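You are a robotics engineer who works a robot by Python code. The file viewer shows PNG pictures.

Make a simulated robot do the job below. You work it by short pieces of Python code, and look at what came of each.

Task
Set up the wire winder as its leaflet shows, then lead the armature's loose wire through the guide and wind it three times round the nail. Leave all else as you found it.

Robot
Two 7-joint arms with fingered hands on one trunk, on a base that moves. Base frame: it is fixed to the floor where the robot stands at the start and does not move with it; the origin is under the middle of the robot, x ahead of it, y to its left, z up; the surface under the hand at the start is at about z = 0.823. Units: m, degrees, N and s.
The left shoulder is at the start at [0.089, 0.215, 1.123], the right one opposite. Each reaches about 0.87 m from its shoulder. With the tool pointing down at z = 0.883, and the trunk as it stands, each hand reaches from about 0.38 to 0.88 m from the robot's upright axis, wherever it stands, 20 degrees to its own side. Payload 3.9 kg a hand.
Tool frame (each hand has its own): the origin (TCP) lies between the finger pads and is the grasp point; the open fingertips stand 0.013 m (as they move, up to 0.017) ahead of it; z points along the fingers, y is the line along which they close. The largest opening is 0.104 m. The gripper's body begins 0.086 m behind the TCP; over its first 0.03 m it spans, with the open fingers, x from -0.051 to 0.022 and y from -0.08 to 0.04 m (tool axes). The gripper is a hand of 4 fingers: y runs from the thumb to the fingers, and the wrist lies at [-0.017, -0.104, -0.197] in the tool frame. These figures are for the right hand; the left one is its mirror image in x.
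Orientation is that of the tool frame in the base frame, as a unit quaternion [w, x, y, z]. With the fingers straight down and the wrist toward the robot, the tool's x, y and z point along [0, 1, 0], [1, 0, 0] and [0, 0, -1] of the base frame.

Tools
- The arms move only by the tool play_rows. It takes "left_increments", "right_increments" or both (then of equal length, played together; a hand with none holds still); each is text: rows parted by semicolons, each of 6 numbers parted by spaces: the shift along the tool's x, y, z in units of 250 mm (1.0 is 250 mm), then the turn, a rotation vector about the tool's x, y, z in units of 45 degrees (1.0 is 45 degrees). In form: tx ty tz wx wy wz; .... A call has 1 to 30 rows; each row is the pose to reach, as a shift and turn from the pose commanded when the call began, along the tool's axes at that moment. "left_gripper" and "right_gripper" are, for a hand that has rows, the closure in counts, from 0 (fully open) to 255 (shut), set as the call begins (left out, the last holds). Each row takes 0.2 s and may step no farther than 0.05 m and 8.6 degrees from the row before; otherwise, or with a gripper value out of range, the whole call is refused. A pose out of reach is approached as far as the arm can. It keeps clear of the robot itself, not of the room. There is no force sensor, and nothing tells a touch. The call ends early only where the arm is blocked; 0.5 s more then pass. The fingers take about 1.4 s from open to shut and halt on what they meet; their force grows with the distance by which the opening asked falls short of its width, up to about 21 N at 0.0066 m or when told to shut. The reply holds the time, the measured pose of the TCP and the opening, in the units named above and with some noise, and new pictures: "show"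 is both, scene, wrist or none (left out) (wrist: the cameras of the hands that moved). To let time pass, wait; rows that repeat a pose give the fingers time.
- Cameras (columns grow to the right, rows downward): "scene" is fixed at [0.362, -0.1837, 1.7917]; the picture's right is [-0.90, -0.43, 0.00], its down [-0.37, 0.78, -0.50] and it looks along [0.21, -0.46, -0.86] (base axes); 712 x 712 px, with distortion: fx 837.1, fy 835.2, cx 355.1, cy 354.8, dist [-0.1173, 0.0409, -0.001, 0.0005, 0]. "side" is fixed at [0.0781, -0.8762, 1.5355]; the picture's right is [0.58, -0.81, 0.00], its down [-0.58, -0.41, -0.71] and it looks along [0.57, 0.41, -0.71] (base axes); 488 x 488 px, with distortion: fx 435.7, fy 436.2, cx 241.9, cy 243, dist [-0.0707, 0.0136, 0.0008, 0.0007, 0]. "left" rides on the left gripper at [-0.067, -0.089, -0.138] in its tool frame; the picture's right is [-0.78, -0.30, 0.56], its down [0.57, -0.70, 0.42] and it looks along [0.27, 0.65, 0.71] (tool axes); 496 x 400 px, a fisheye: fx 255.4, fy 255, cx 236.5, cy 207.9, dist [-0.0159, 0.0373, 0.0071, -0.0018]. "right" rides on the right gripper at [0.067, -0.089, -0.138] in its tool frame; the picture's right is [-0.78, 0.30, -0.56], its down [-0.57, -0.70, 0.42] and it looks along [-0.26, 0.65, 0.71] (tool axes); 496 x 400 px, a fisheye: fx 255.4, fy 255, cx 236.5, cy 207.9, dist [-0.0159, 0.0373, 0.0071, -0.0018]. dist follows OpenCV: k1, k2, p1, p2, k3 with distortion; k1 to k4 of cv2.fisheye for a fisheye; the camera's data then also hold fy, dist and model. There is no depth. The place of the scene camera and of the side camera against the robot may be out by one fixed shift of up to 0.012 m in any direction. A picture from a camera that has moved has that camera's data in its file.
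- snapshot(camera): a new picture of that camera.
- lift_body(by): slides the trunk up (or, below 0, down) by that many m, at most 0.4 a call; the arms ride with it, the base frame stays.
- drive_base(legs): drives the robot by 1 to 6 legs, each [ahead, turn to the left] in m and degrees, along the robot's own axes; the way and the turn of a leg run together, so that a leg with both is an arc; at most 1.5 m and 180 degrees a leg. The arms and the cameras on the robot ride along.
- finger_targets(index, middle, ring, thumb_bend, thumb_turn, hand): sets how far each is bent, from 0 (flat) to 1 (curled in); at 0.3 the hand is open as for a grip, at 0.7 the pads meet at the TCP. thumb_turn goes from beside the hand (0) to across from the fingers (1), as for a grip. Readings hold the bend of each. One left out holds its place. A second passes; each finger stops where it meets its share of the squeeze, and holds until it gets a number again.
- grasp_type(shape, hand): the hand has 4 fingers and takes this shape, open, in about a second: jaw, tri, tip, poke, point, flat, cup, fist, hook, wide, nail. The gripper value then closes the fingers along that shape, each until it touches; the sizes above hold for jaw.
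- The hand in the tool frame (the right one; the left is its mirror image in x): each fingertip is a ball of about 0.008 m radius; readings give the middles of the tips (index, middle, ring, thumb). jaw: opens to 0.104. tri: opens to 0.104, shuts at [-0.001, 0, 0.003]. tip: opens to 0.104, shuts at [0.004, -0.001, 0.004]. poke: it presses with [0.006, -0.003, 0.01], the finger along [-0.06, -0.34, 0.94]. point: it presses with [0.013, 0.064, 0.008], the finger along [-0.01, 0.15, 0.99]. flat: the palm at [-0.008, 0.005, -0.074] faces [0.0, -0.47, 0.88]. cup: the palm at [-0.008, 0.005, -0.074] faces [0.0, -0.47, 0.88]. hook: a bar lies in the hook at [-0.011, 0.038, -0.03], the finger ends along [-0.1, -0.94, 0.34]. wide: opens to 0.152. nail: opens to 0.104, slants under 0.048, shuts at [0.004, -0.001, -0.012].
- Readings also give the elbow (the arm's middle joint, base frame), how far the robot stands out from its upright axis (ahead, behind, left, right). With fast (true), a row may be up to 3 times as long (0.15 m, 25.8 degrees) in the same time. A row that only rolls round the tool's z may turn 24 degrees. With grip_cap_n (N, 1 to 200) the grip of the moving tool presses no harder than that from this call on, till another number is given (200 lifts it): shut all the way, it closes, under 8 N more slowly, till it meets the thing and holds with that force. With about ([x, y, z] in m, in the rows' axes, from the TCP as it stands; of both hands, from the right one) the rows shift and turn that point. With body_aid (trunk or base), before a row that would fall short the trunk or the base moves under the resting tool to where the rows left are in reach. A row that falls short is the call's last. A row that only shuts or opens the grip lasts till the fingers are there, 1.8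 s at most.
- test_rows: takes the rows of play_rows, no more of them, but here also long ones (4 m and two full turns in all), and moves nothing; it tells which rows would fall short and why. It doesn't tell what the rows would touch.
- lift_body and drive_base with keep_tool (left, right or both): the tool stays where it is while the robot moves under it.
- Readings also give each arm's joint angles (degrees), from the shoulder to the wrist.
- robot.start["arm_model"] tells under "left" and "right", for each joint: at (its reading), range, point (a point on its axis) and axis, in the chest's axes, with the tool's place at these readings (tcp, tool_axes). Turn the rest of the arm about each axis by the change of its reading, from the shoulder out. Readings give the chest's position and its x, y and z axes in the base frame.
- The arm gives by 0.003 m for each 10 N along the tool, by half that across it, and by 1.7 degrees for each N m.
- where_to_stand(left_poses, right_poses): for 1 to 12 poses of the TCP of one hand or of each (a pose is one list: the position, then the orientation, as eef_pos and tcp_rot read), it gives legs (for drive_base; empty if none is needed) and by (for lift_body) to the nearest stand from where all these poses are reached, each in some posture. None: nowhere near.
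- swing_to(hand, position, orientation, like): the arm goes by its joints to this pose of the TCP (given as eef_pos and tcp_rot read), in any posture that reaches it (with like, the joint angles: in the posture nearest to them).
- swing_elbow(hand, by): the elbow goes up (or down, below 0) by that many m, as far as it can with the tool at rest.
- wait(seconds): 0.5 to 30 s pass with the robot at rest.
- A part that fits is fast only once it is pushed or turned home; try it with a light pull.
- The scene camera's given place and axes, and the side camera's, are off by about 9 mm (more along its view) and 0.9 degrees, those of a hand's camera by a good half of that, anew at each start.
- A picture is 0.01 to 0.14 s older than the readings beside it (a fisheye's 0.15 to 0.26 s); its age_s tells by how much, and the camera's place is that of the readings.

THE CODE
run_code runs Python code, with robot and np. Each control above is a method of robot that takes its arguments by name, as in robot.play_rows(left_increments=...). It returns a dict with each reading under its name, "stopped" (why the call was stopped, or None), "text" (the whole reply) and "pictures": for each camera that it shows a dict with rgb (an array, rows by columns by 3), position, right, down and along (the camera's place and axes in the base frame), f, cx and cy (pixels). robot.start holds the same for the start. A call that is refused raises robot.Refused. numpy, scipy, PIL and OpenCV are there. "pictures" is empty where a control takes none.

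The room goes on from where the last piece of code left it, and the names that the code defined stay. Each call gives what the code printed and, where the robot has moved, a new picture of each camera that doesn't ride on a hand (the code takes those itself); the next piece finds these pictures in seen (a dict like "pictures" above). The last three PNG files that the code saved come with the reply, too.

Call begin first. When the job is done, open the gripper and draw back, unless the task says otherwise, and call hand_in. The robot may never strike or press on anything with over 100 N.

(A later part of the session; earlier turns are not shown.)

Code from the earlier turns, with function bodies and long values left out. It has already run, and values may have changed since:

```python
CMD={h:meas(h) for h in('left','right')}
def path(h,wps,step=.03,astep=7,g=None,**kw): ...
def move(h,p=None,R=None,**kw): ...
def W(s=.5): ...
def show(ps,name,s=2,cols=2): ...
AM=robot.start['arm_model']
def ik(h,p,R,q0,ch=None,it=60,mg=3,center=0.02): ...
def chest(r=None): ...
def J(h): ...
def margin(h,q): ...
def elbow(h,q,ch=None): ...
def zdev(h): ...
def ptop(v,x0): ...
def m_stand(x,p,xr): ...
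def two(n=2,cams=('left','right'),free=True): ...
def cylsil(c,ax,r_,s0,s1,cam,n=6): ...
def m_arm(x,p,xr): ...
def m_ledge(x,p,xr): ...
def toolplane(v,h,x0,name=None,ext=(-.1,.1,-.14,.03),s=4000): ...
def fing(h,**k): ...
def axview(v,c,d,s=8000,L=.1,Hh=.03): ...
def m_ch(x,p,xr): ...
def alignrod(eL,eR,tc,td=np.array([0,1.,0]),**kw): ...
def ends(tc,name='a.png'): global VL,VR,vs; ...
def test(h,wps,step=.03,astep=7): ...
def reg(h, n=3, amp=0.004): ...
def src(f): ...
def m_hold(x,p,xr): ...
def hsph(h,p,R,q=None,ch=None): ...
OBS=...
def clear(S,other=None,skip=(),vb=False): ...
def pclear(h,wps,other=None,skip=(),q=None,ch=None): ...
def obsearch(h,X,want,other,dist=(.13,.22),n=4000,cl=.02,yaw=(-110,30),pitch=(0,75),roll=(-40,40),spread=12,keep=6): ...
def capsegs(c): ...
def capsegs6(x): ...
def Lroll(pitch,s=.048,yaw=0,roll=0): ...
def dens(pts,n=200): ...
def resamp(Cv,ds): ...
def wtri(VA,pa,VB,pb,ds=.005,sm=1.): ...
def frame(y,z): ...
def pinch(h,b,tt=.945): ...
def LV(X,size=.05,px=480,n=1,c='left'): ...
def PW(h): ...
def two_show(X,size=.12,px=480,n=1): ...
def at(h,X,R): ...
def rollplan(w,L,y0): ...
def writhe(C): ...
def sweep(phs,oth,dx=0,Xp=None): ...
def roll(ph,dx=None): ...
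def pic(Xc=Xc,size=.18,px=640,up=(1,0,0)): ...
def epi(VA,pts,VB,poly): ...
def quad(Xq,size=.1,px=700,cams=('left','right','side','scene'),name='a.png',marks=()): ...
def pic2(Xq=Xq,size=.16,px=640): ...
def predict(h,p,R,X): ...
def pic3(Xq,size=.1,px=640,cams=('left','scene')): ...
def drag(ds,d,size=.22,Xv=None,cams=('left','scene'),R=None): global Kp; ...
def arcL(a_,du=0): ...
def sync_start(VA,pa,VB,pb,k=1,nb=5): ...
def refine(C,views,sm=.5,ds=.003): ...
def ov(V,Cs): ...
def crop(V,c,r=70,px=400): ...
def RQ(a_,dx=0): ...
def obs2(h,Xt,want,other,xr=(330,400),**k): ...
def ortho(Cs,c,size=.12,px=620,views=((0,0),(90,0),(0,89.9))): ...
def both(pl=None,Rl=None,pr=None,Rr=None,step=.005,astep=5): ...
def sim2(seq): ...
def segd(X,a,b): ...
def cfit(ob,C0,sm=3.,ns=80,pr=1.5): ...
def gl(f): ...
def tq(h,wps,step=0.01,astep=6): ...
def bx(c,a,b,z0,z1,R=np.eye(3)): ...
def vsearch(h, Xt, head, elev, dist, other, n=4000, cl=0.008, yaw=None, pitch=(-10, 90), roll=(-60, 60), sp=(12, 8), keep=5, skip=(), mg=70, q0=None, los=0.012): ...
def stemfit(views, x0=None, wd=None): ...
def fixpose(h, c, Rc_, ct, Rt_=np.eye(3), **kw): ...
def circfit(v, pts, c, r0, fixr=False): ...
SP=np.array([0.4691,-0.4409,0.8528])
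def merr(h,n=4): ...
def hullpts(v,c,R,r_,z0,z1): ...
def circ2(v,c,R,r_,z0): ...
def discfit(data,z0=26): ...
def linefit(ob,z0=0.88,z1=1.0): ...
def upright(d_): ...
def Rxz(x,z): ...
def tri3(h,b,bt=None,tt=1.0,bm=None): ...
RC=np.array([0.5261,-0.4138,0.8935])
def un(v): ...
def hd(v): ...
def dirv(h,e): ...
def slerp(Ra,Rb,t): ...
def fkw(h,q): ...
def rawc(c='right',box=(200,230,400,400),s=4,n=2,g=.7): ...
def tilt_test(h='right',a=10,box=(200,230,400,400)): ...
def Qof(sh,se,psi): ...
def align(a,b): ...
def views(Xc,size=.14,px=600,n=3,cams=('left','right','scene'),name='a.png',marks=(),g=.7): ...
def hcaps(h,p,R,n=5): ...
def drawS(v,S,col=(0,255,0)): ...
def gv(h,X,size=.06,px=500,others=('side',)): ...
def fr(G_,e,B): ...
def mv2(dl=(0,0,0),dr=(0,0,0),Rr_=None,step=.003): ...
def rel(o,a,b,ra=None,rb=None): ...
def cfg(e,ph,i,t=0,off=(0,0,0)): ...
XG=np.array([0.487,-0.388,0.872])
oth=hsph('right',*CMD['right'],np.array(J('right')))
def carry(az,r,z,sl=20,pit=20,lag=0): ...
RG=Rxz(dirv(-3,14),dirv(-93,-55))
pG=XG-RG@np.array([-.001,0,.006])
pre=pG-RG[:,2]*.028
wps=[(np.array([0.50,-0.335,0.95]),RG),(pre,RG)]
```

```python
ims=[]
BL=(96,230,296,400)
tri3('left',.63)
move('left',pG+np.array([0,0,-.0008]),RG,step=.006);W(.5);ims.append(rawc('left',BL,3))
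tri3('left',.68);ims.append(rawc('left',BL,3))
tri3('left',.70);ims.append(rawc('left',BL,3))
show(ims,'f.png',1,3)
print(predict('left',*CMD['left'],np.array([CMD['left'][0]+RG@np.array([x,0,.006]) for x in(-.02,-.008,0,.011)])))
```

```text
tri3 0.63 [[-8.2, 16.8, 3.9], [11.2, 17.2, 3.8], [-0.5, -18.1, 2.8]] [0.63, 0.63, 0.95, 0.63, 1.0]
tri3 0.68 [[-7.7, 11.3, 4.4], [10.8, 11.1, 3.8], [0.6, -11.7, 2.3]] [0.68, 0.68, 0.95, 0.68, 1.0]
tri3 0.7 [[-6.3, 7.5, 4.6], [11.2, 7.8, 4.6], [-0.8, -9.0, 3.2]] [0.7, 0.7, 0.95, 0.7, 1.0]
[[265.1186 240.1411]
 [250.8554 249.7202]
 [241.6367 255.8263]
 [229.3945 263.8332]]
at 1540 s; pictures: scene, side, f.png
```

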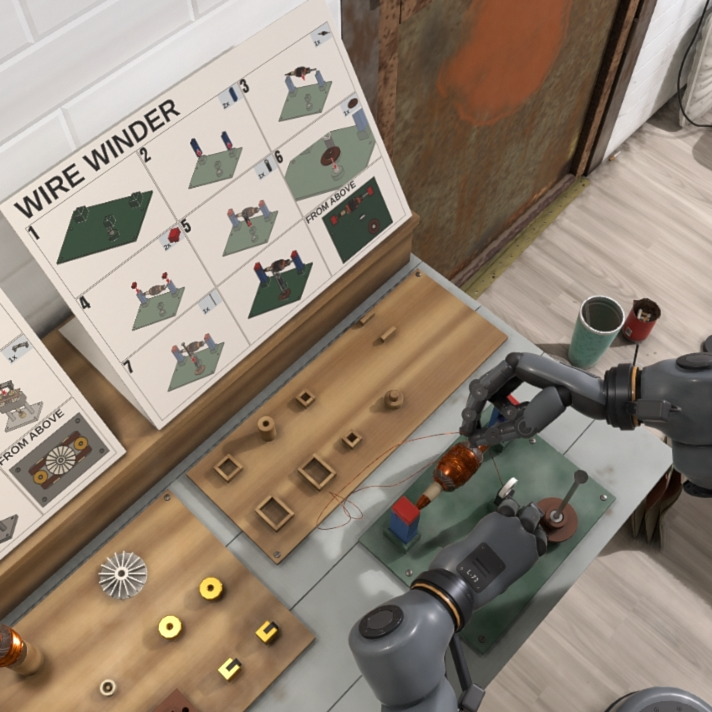

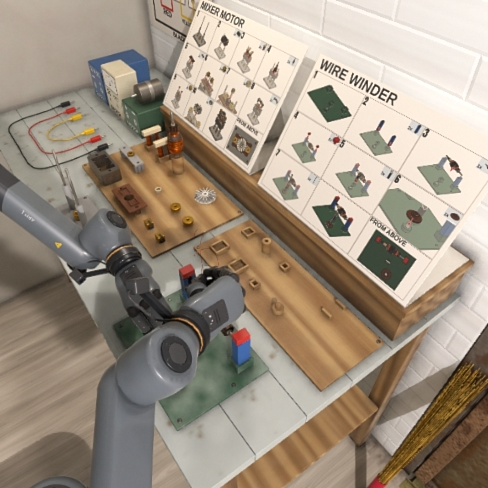

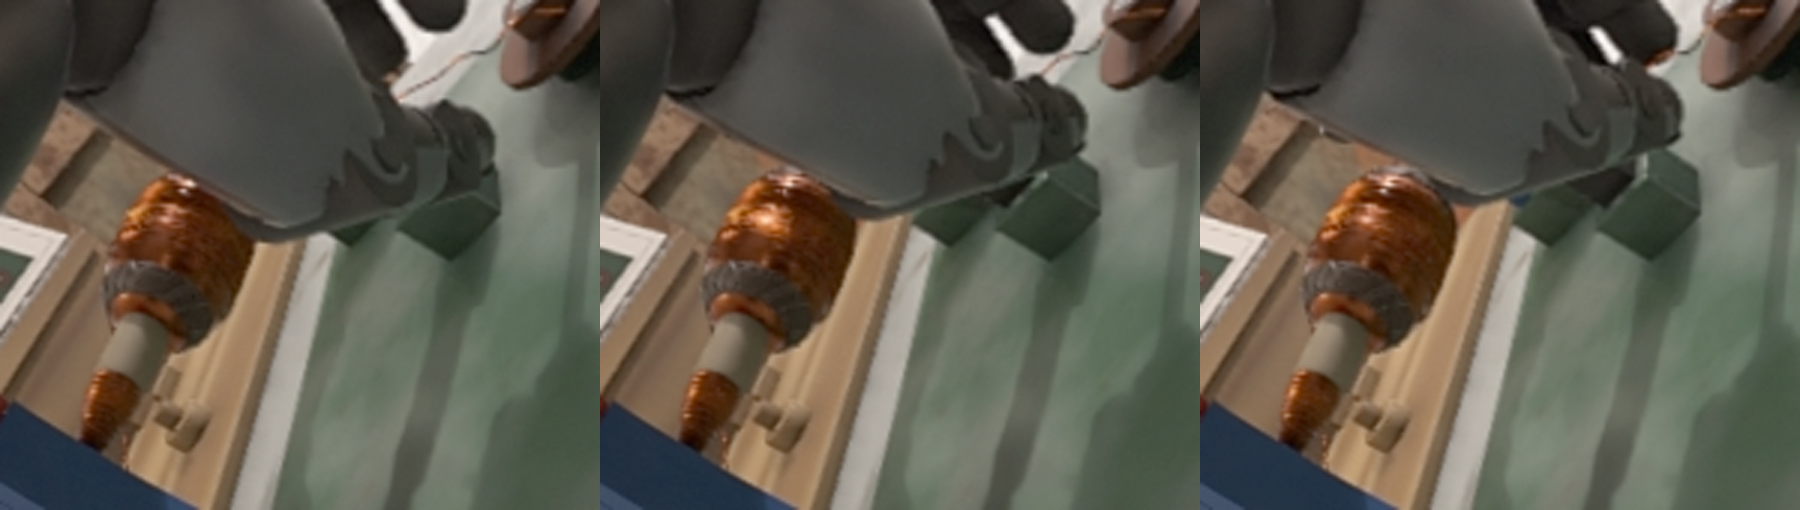

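```python
BL=(200,190,320,300)
ims=[rawc('left',BL,5,3)]
tri3('left',.712);ims.append(rawc('left',BL,5,3))
tri3('left',.724);ims.append(rawc('left',BL,5,3))
show(ims,'a.png',1,3)
```

```text
tri3 0.712 [[-7.2, 5.8, 2.9], [11.1, 6.4, 1.8], [-0.5, -8.3, 1.7]] [0.71, 0.71, 0.95, 0.71, 1.0]
tri3 0.724 [[-7.6, 3.8, 2.1], [11.3, 4.3, 1.2], [0.1, -6.8, 1.6]] [0.72, 0.72, 0.95, 0.72, 1.0]
at 1542 s; pictures: scene, side, a.png
```

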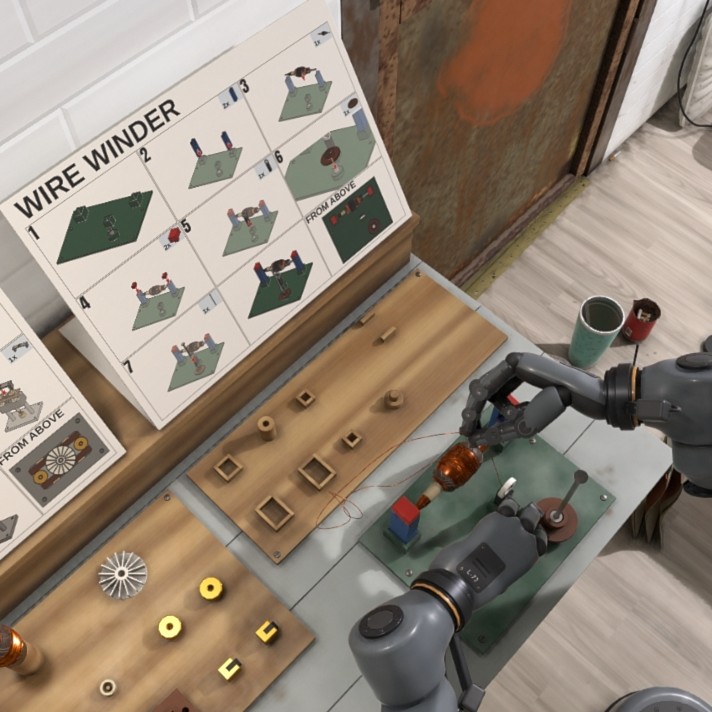

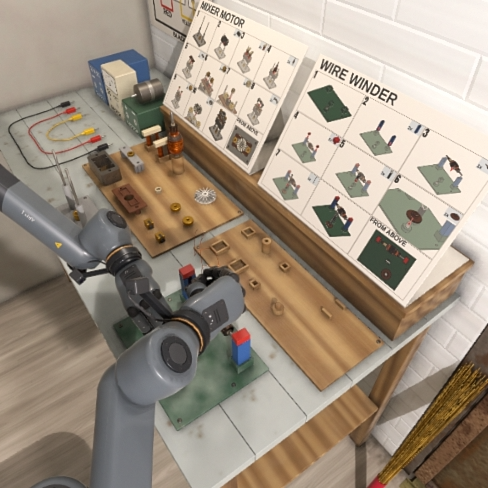

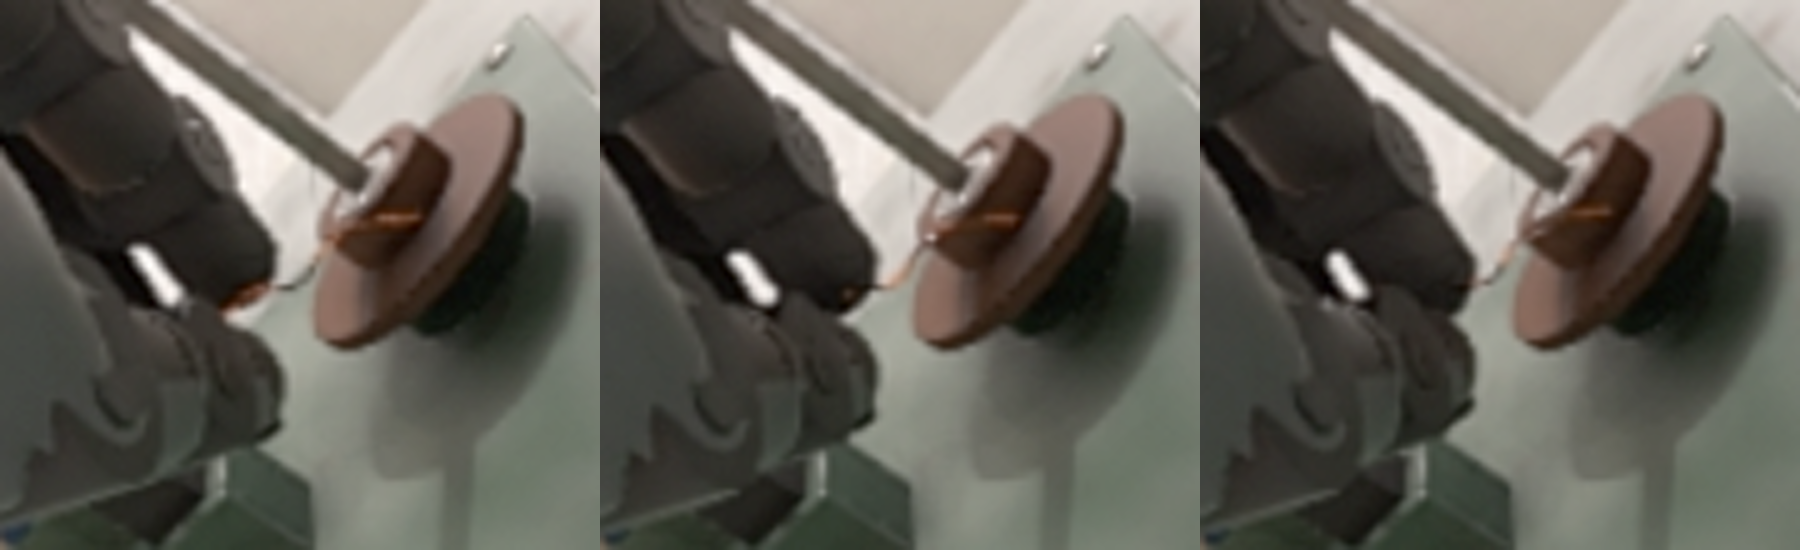

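```python
ims=[rawc('left',BL,5,2)]
mv2((-.012,.002,.003),(-.005,-.001,-.009));W(.5);ims.append(rawc('left',BL,5,2))
mv2((-.013,.002,.003),(-.005,-.001,-.010));W(.5);ims.append(rawc('left',BL,5,2))
show(ims,'a.png',1,3)
o=views([0.52,-0.41,0.91],.2,650,cams=('left','right','scene'),name='b.png')
print(CMD['left'][0],CMD['right'][0],clear(hcaps('right',*CMD['right']),hcaps('left',*CMD['left'])))
```

```text
[ 0.462  -0.3805  0.8822] [ 0.5677 -0.402   0.9686] (np.float64(0.028426980426590302), 'postR')
at 1546 s; pictures: scene, side, a.png, b.png
```

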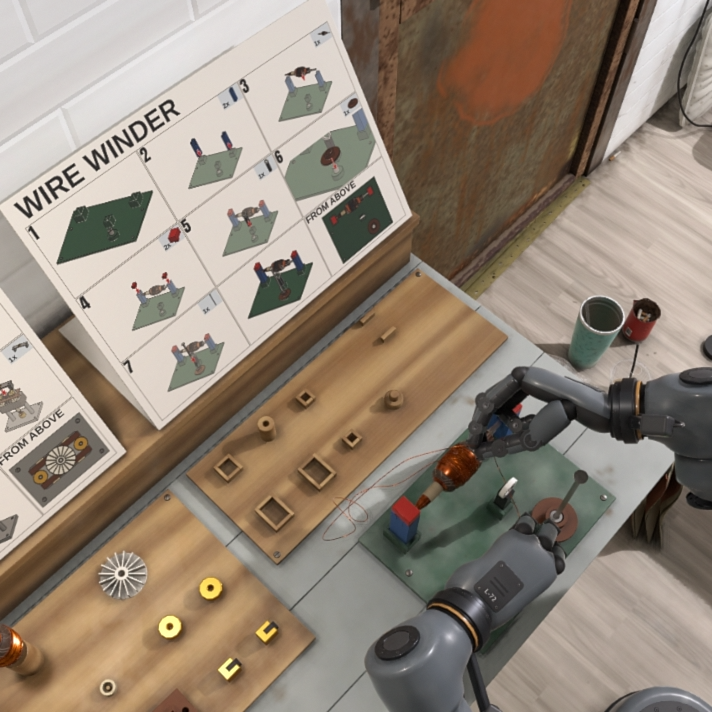

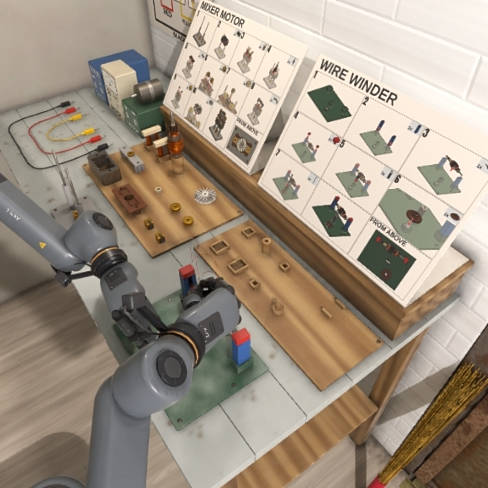

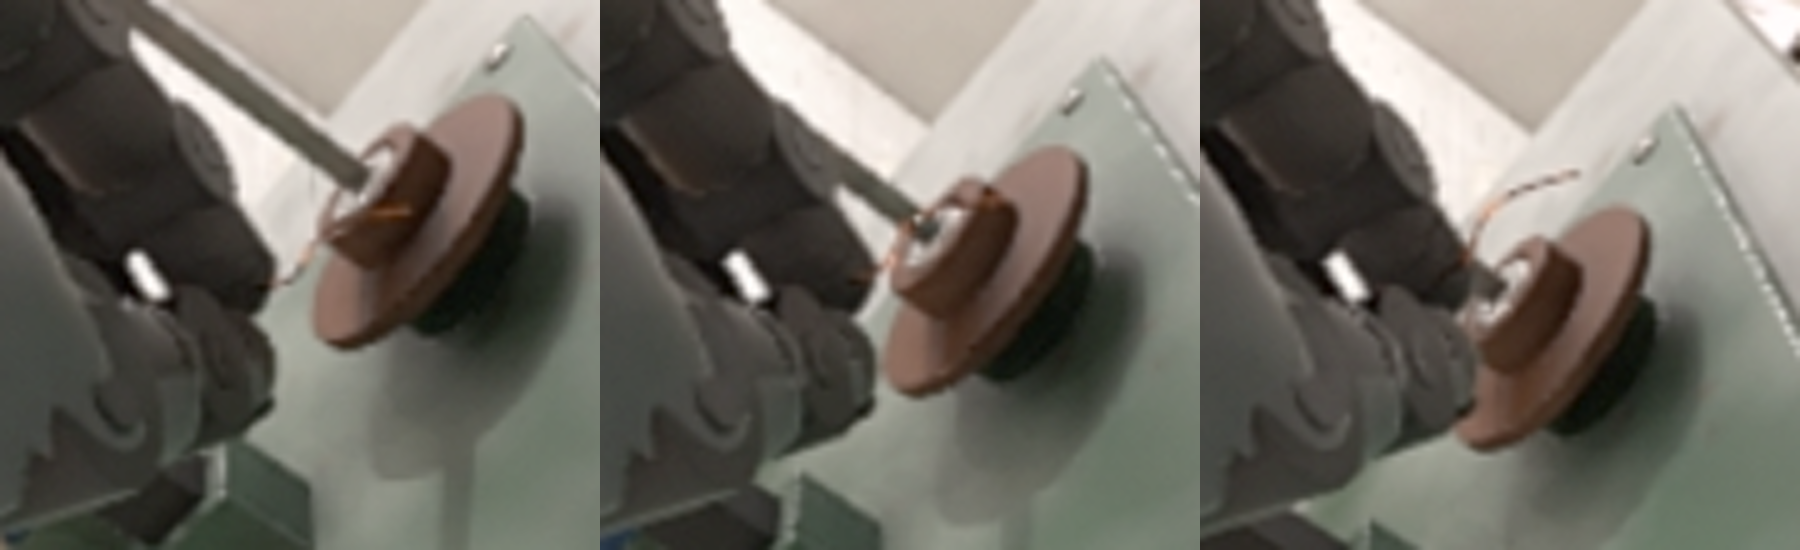

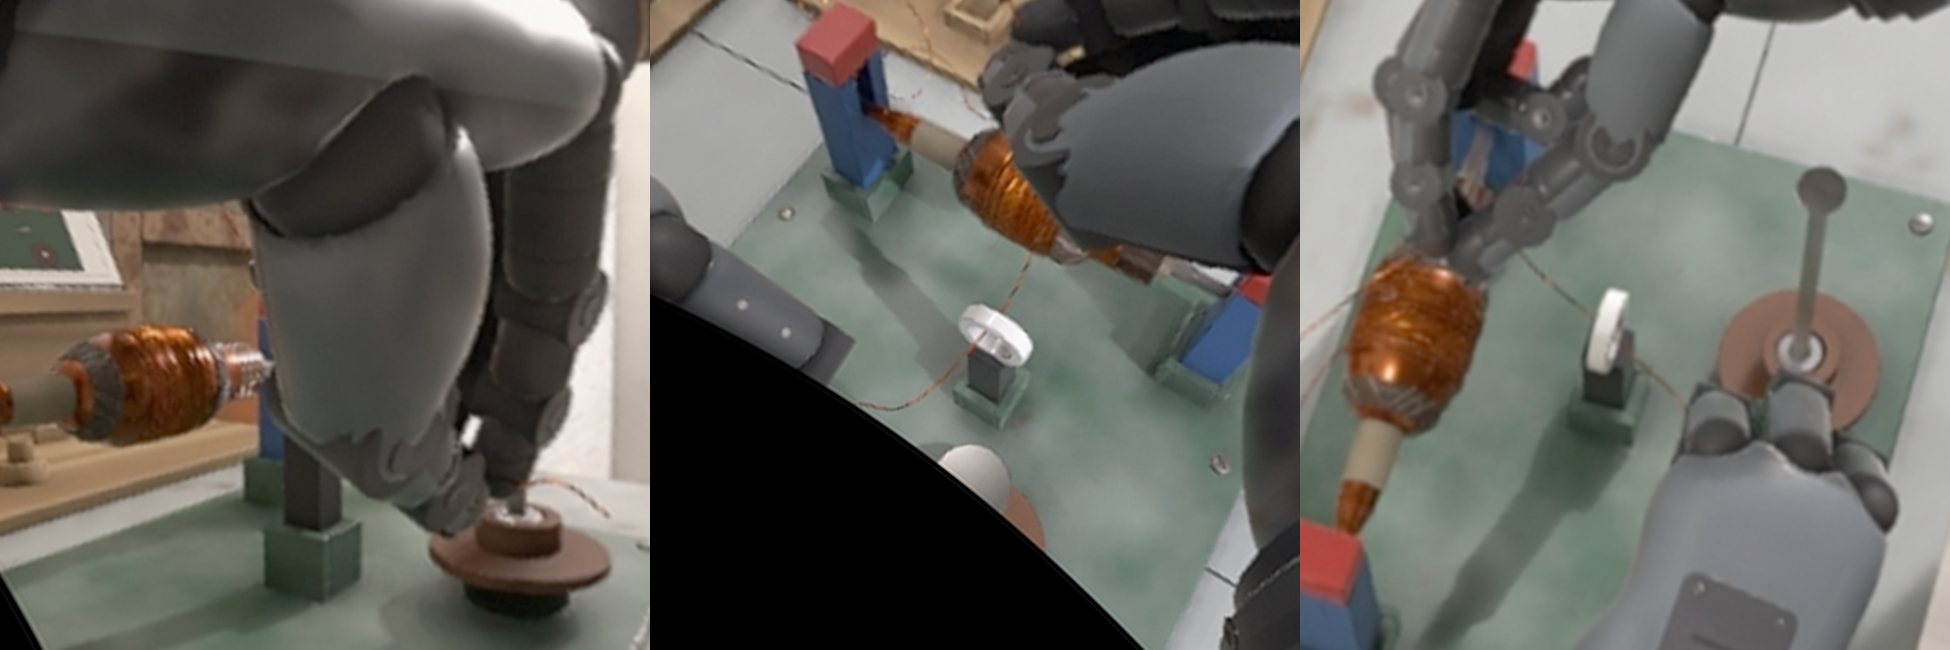

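```python
ims=[rawc('left',BL,5,2)]
mv2((-.009,.001,.001),(-.006,-.002,-.007));W(.5);ims.append(rawc('left',BL,5,2))
mv2((-.009,.001,.001),(-.006,-.002,-.007));W(.5);ims.append(rawc('left',BL,5,2))
show(ims,'a.png',1,3)
o=views([0.52,-0.41,0.91],.2,650,cams=('left','right','scene'),name='b.png')
o2=views([0.60,-0.35,0.92],.3,800,cams=('right','scene'),name='c.png')
print(CMD['left'][0],CMD['right'][0],clear(hcaps('right',*CMD['right']),hcaps('left',*CMD['left'])))
```

```text
[ 0.444  -0.3785  0.8842] [ 0.5557 -0.406   0.9546] (np.float64(0.021593978354933673), 'postR')
at 1549 s; pictures: scene, side, a.png, b.png, c.png
```

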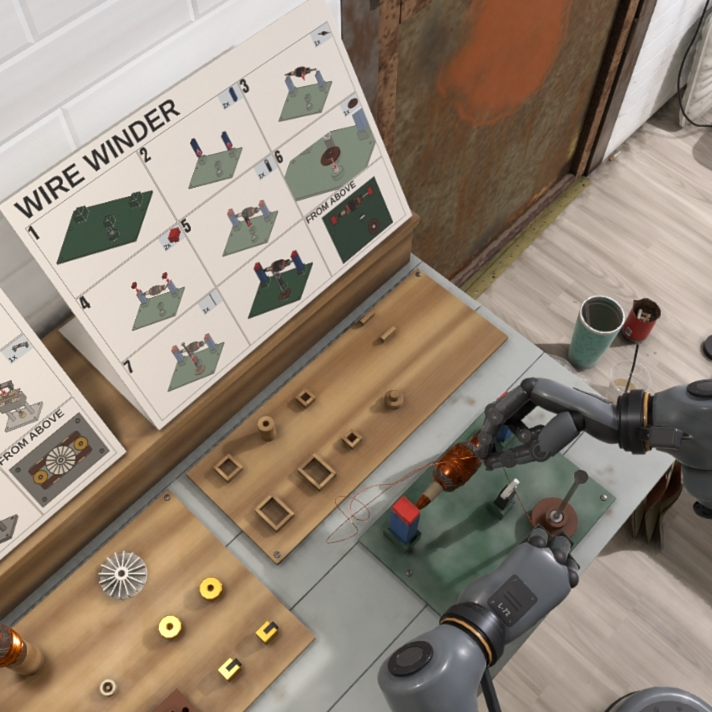

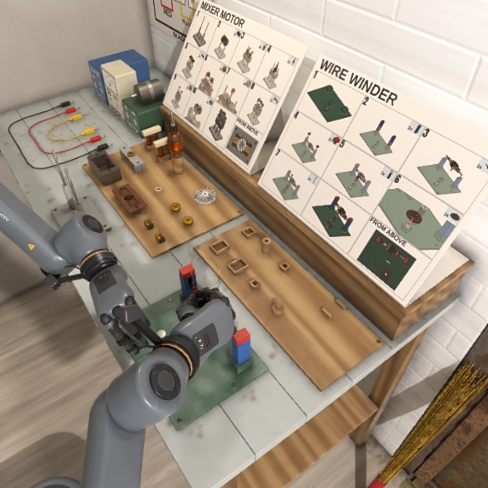

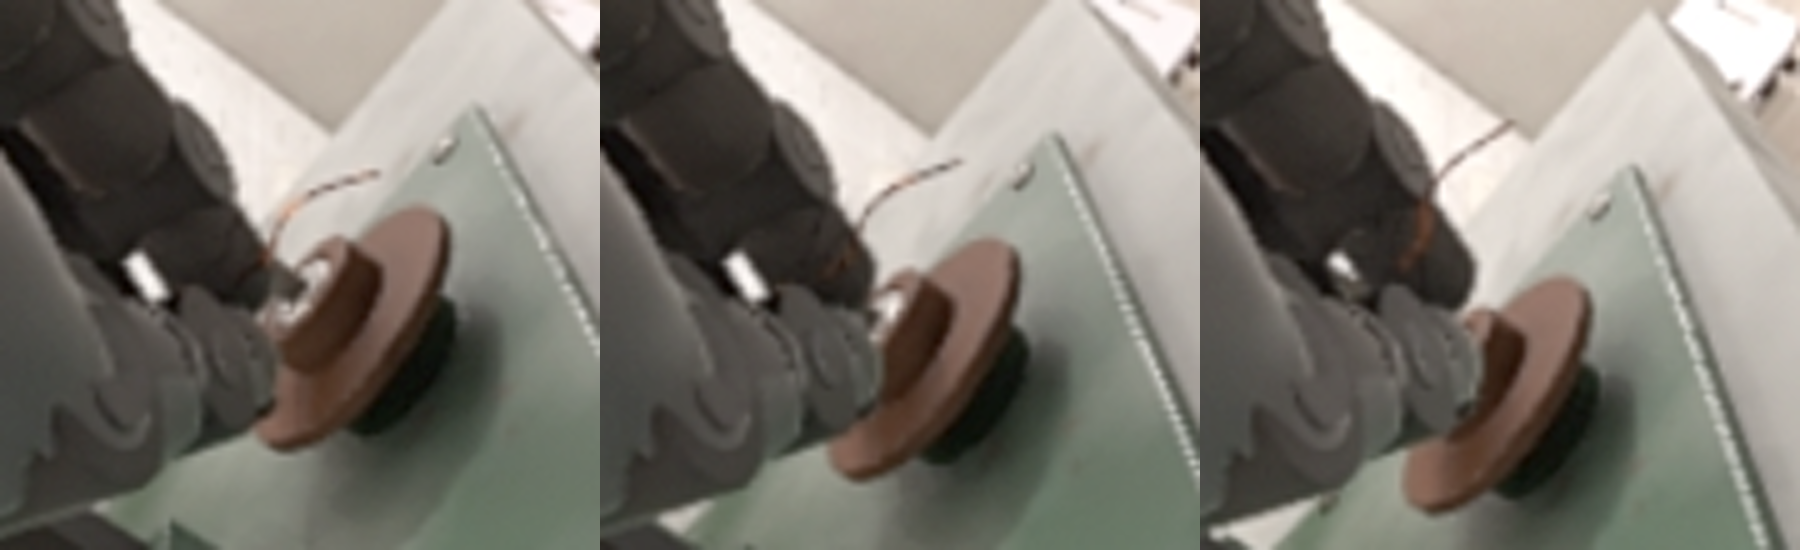

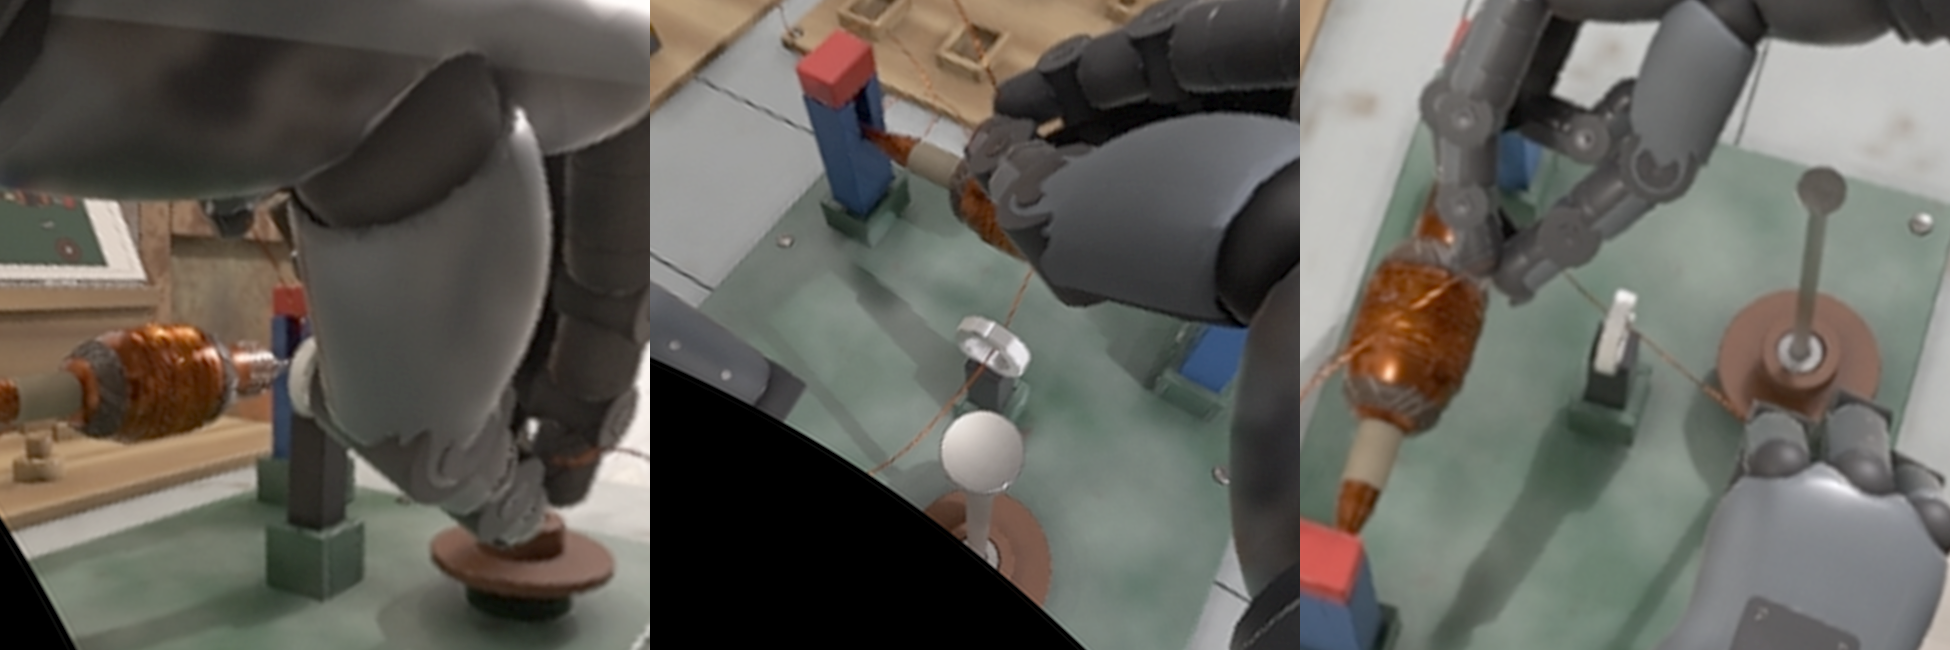

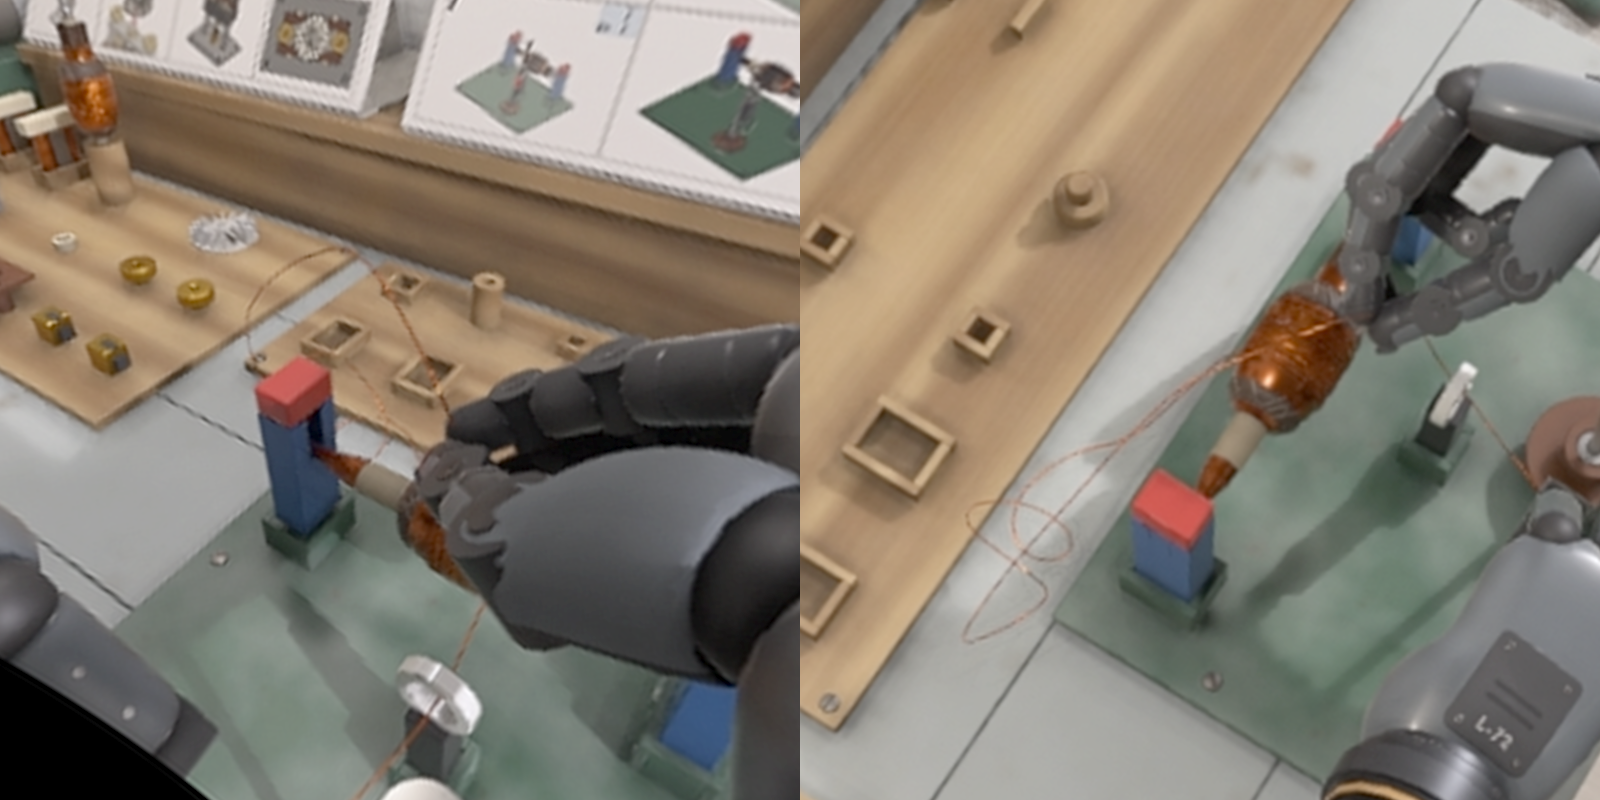

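```python
tri3('right',.70);tri3('right',.66);W(.5)
o=views([0.52,-0.41,0.91],.14,650,cams=('left','right','scene'),name='b.png')
o2=views([0.60,-0.35,0.92],.3,800,cams=('right','scene'),name='c.png')
```

```text
tri3 0.7 [[7.6, 7.5, 4.5], [-10.6, 7.0, 3.1], [0.7, -10.0, 3.2]] [0.7, 0.7, 0.95, 0.7, 1.0]
tri3 0.66 [[7.9, 13.3, 4.4], [-11.6, 12.8, 3.1], [-0.1, -14.0, 3.1]] [0.66, 0.66, 0.95, 0.66, 1.0]
at 1553 s; pictures: scene, side, b.png, c.png
```

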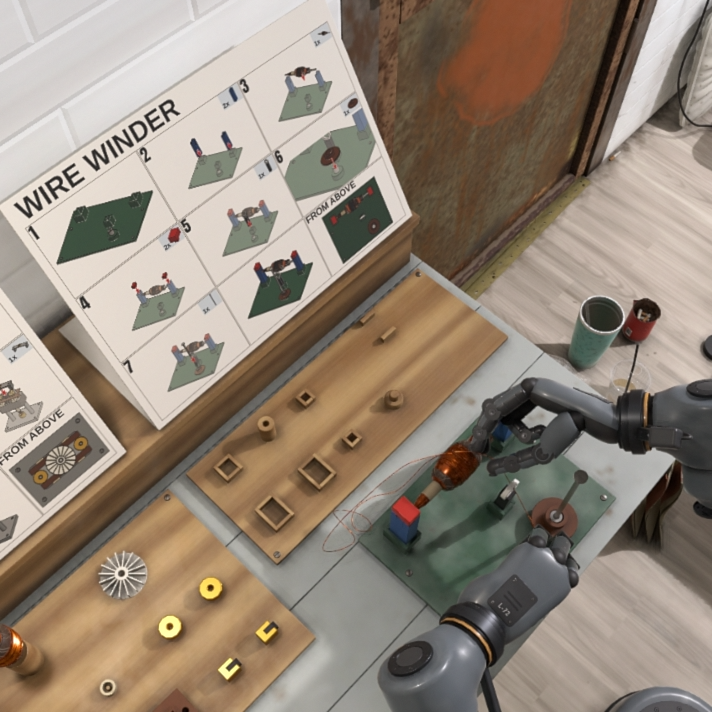

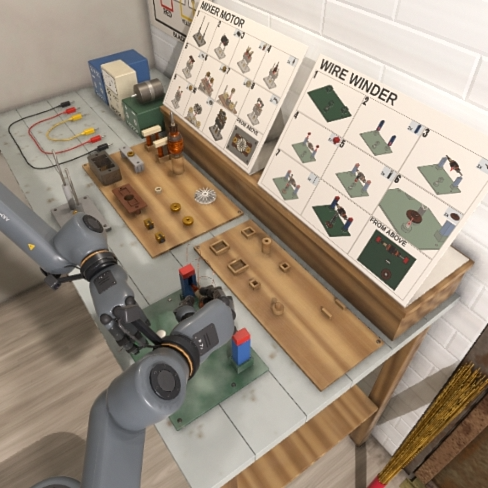

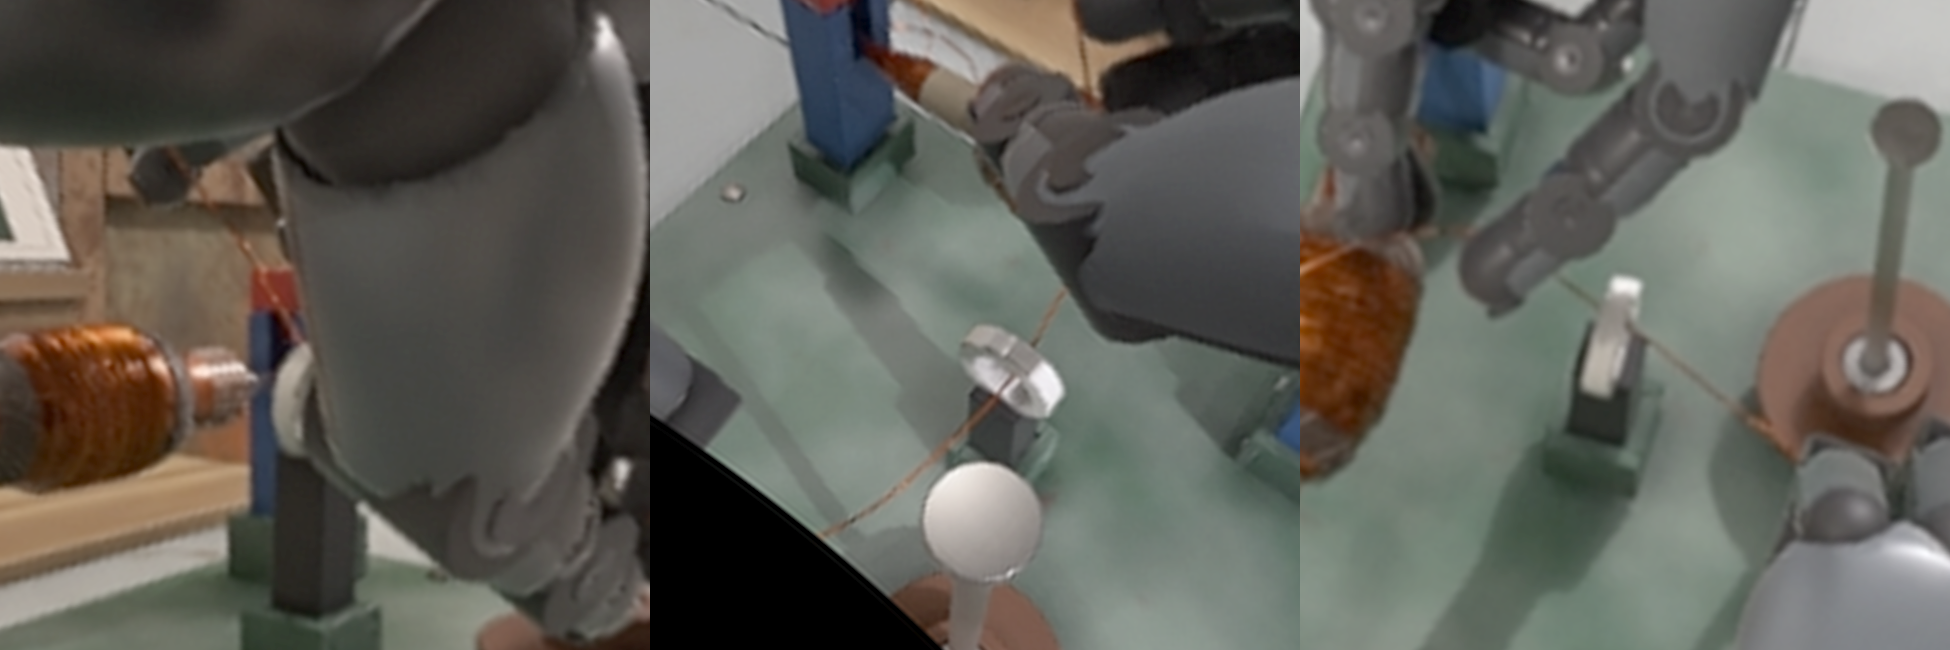

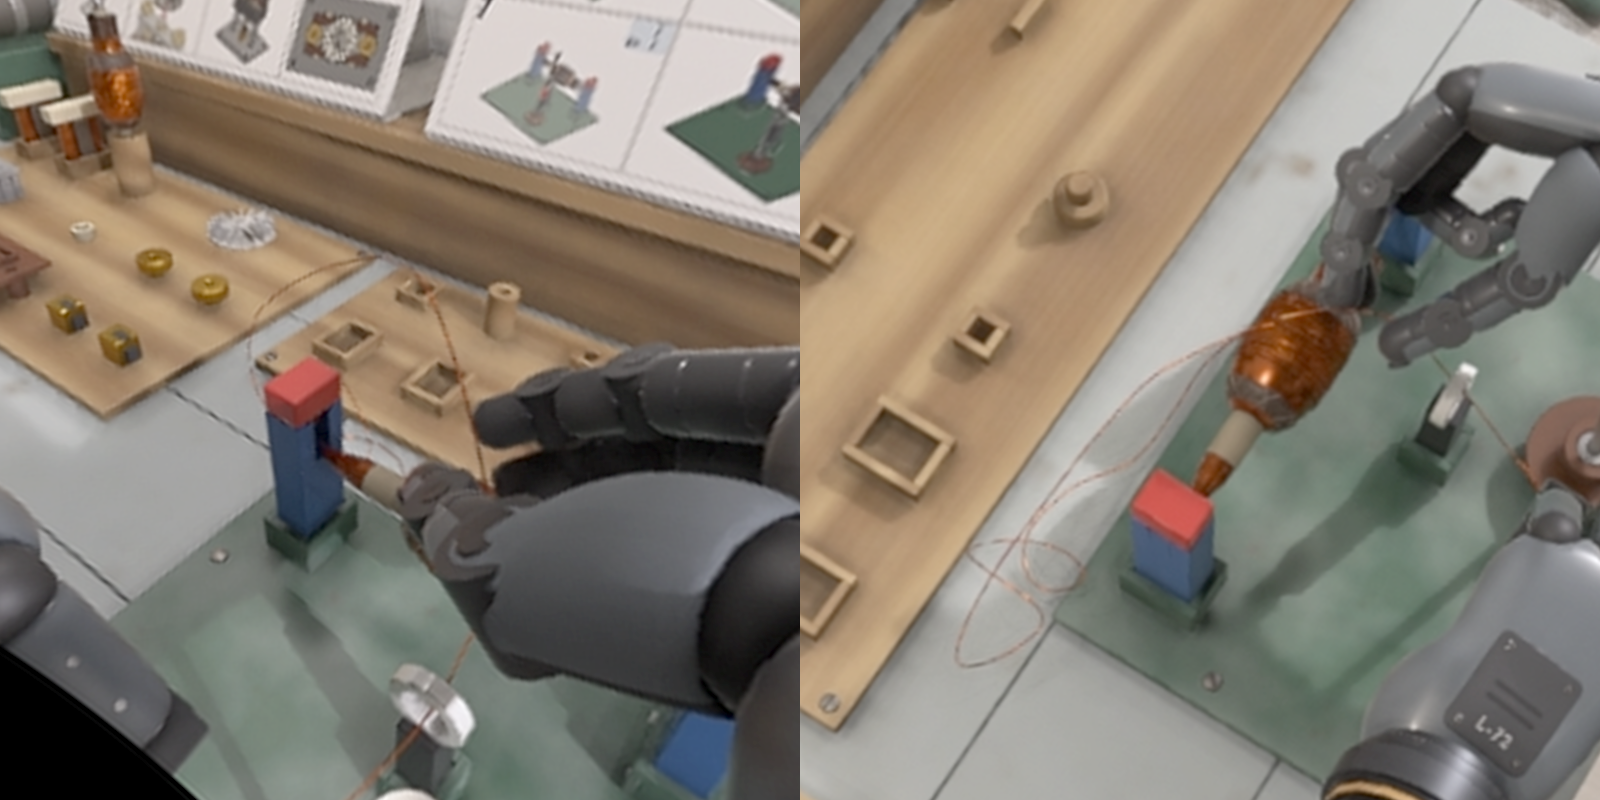

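```python
tri3('right',.62)
p_,R_=CMD['right']
wps=[(p_-R_[:,2]*.03+np.array([0,0,.006]),R_),(p_-R_[:,2]*.07+np.array([0,0,.02]),R_)]
print(pclear('right',wps,hsph('left',*CMD['left'],np.array(J('left')))),tq('right',wps))
path('right',wps[:1],step=.006);path('right',wps[1:],step=.012);W(.5)
o=views([0.52,-0.41,0.91],.16,650,cams=('left','right','scene'),name='b.png',marks=[RC])
o2=views([0.60,-0.35,0.92],.3,650,cams=('left','right','scene'),name='c.png')
```

```text
tri3 0.62 [[7.8, 18.0, 3.3], [-10.4, 18.5, 2.8], [-0.8, -19.7, 3.0]] [0.62, 0.62, 0.95, 0.62, 1.0]
(np.float64(0.013), 'nail', 'margin', 16, 'err', np.float64(0.0), array([ 10.,  45., -31., 128.,  19., -42.,  95.])) every row is in reach
at 1558 s; pictures: scene, side, b.png, c.png
```

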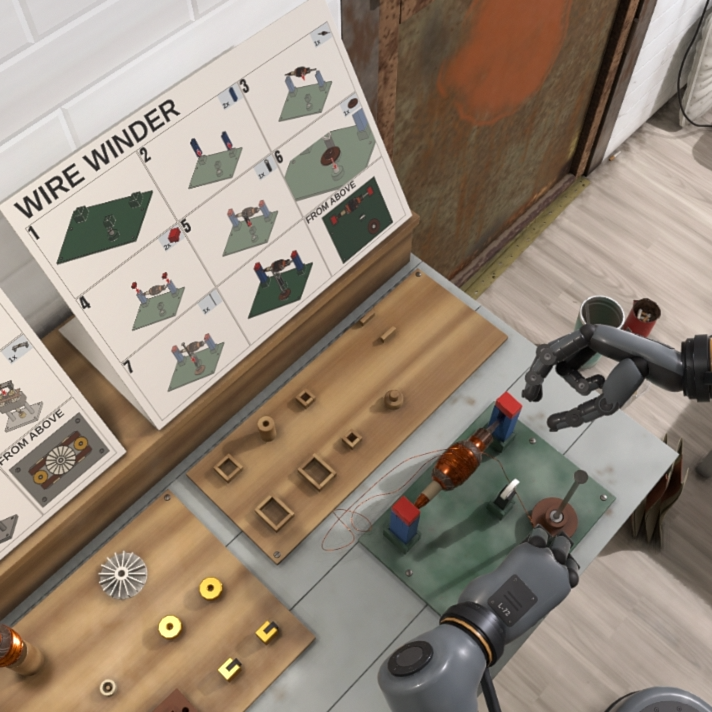

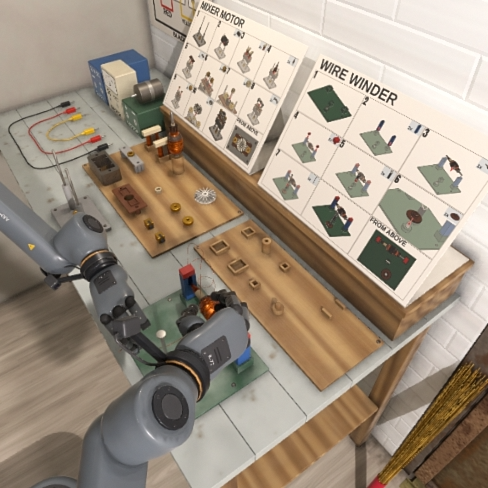

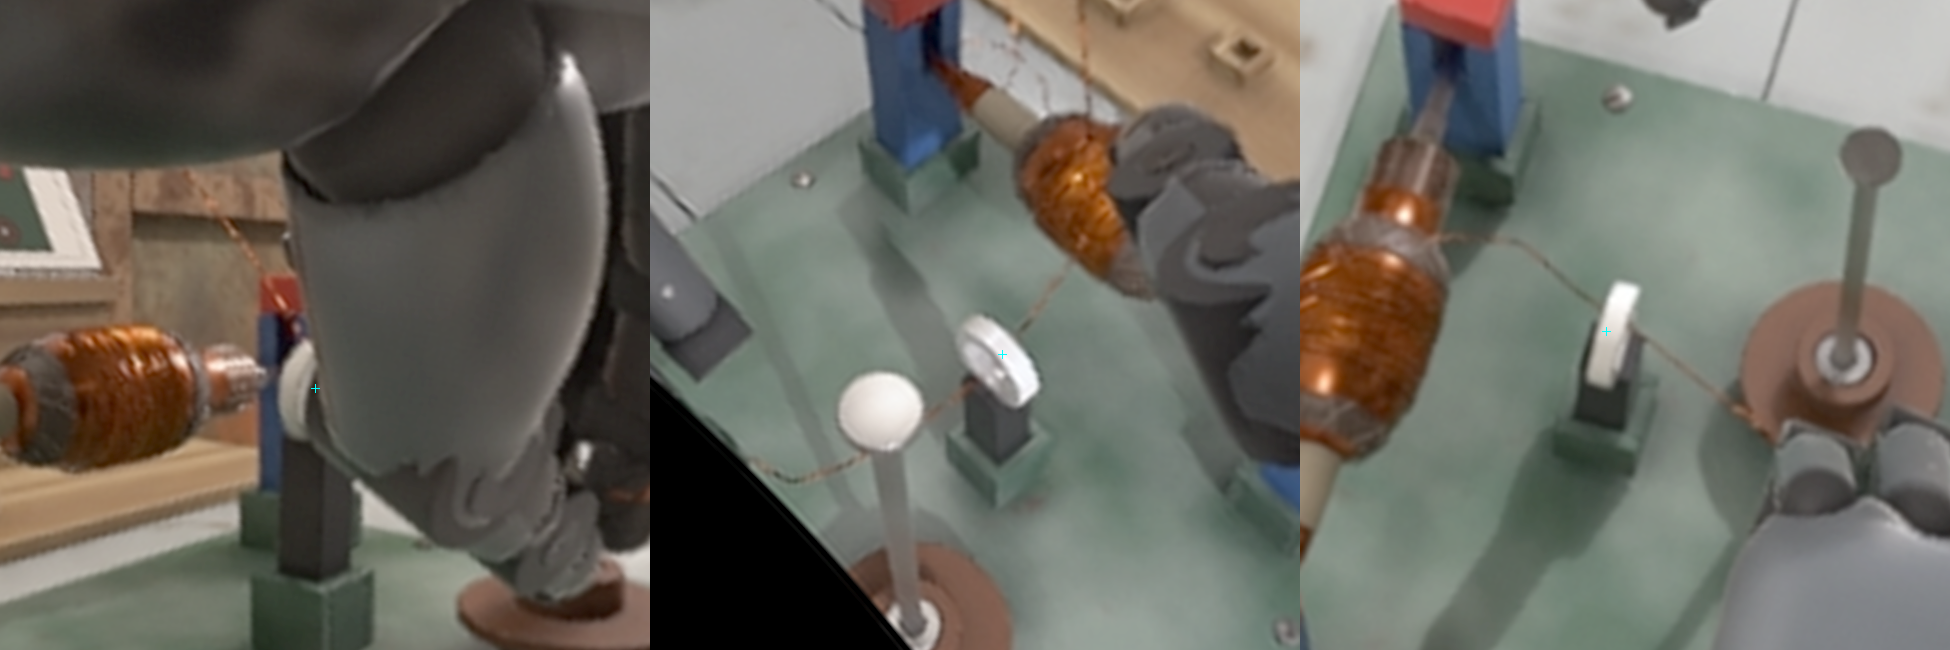

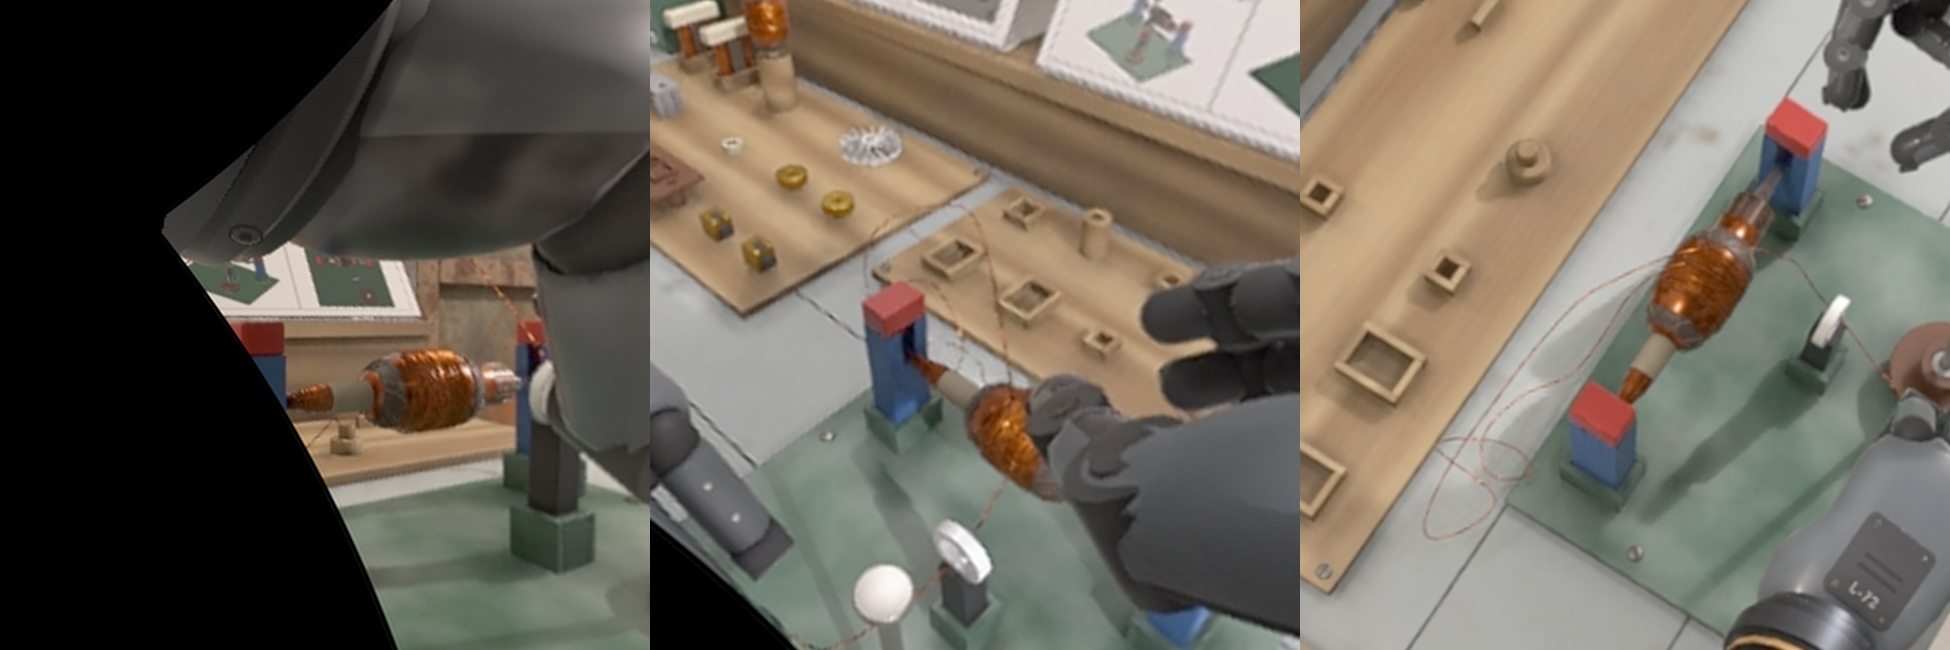

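```python
def pull(d,n=2):
    ims=[rawc('left',BL,5,2)]
    for k in range(n):
        move('left',CMD['left'][0]+np.array(d)/n,step=.003);W(.5);ims.append(rawc('left',BL,5,2))
    show(ims[-3:],'a.png',1,3)
    o=views([0.53,-0.40,0.91],.2,650,cams=('left','right','scene'),name='b.png',marks=[RC]);print(CMD['left'][0]);return o
o=pull((-.023,.006,-.006))
```

```text
[ 0.421  -0.3725  0.8782]
at 1562 s; pictures: scene, side, a.png, b.png
```

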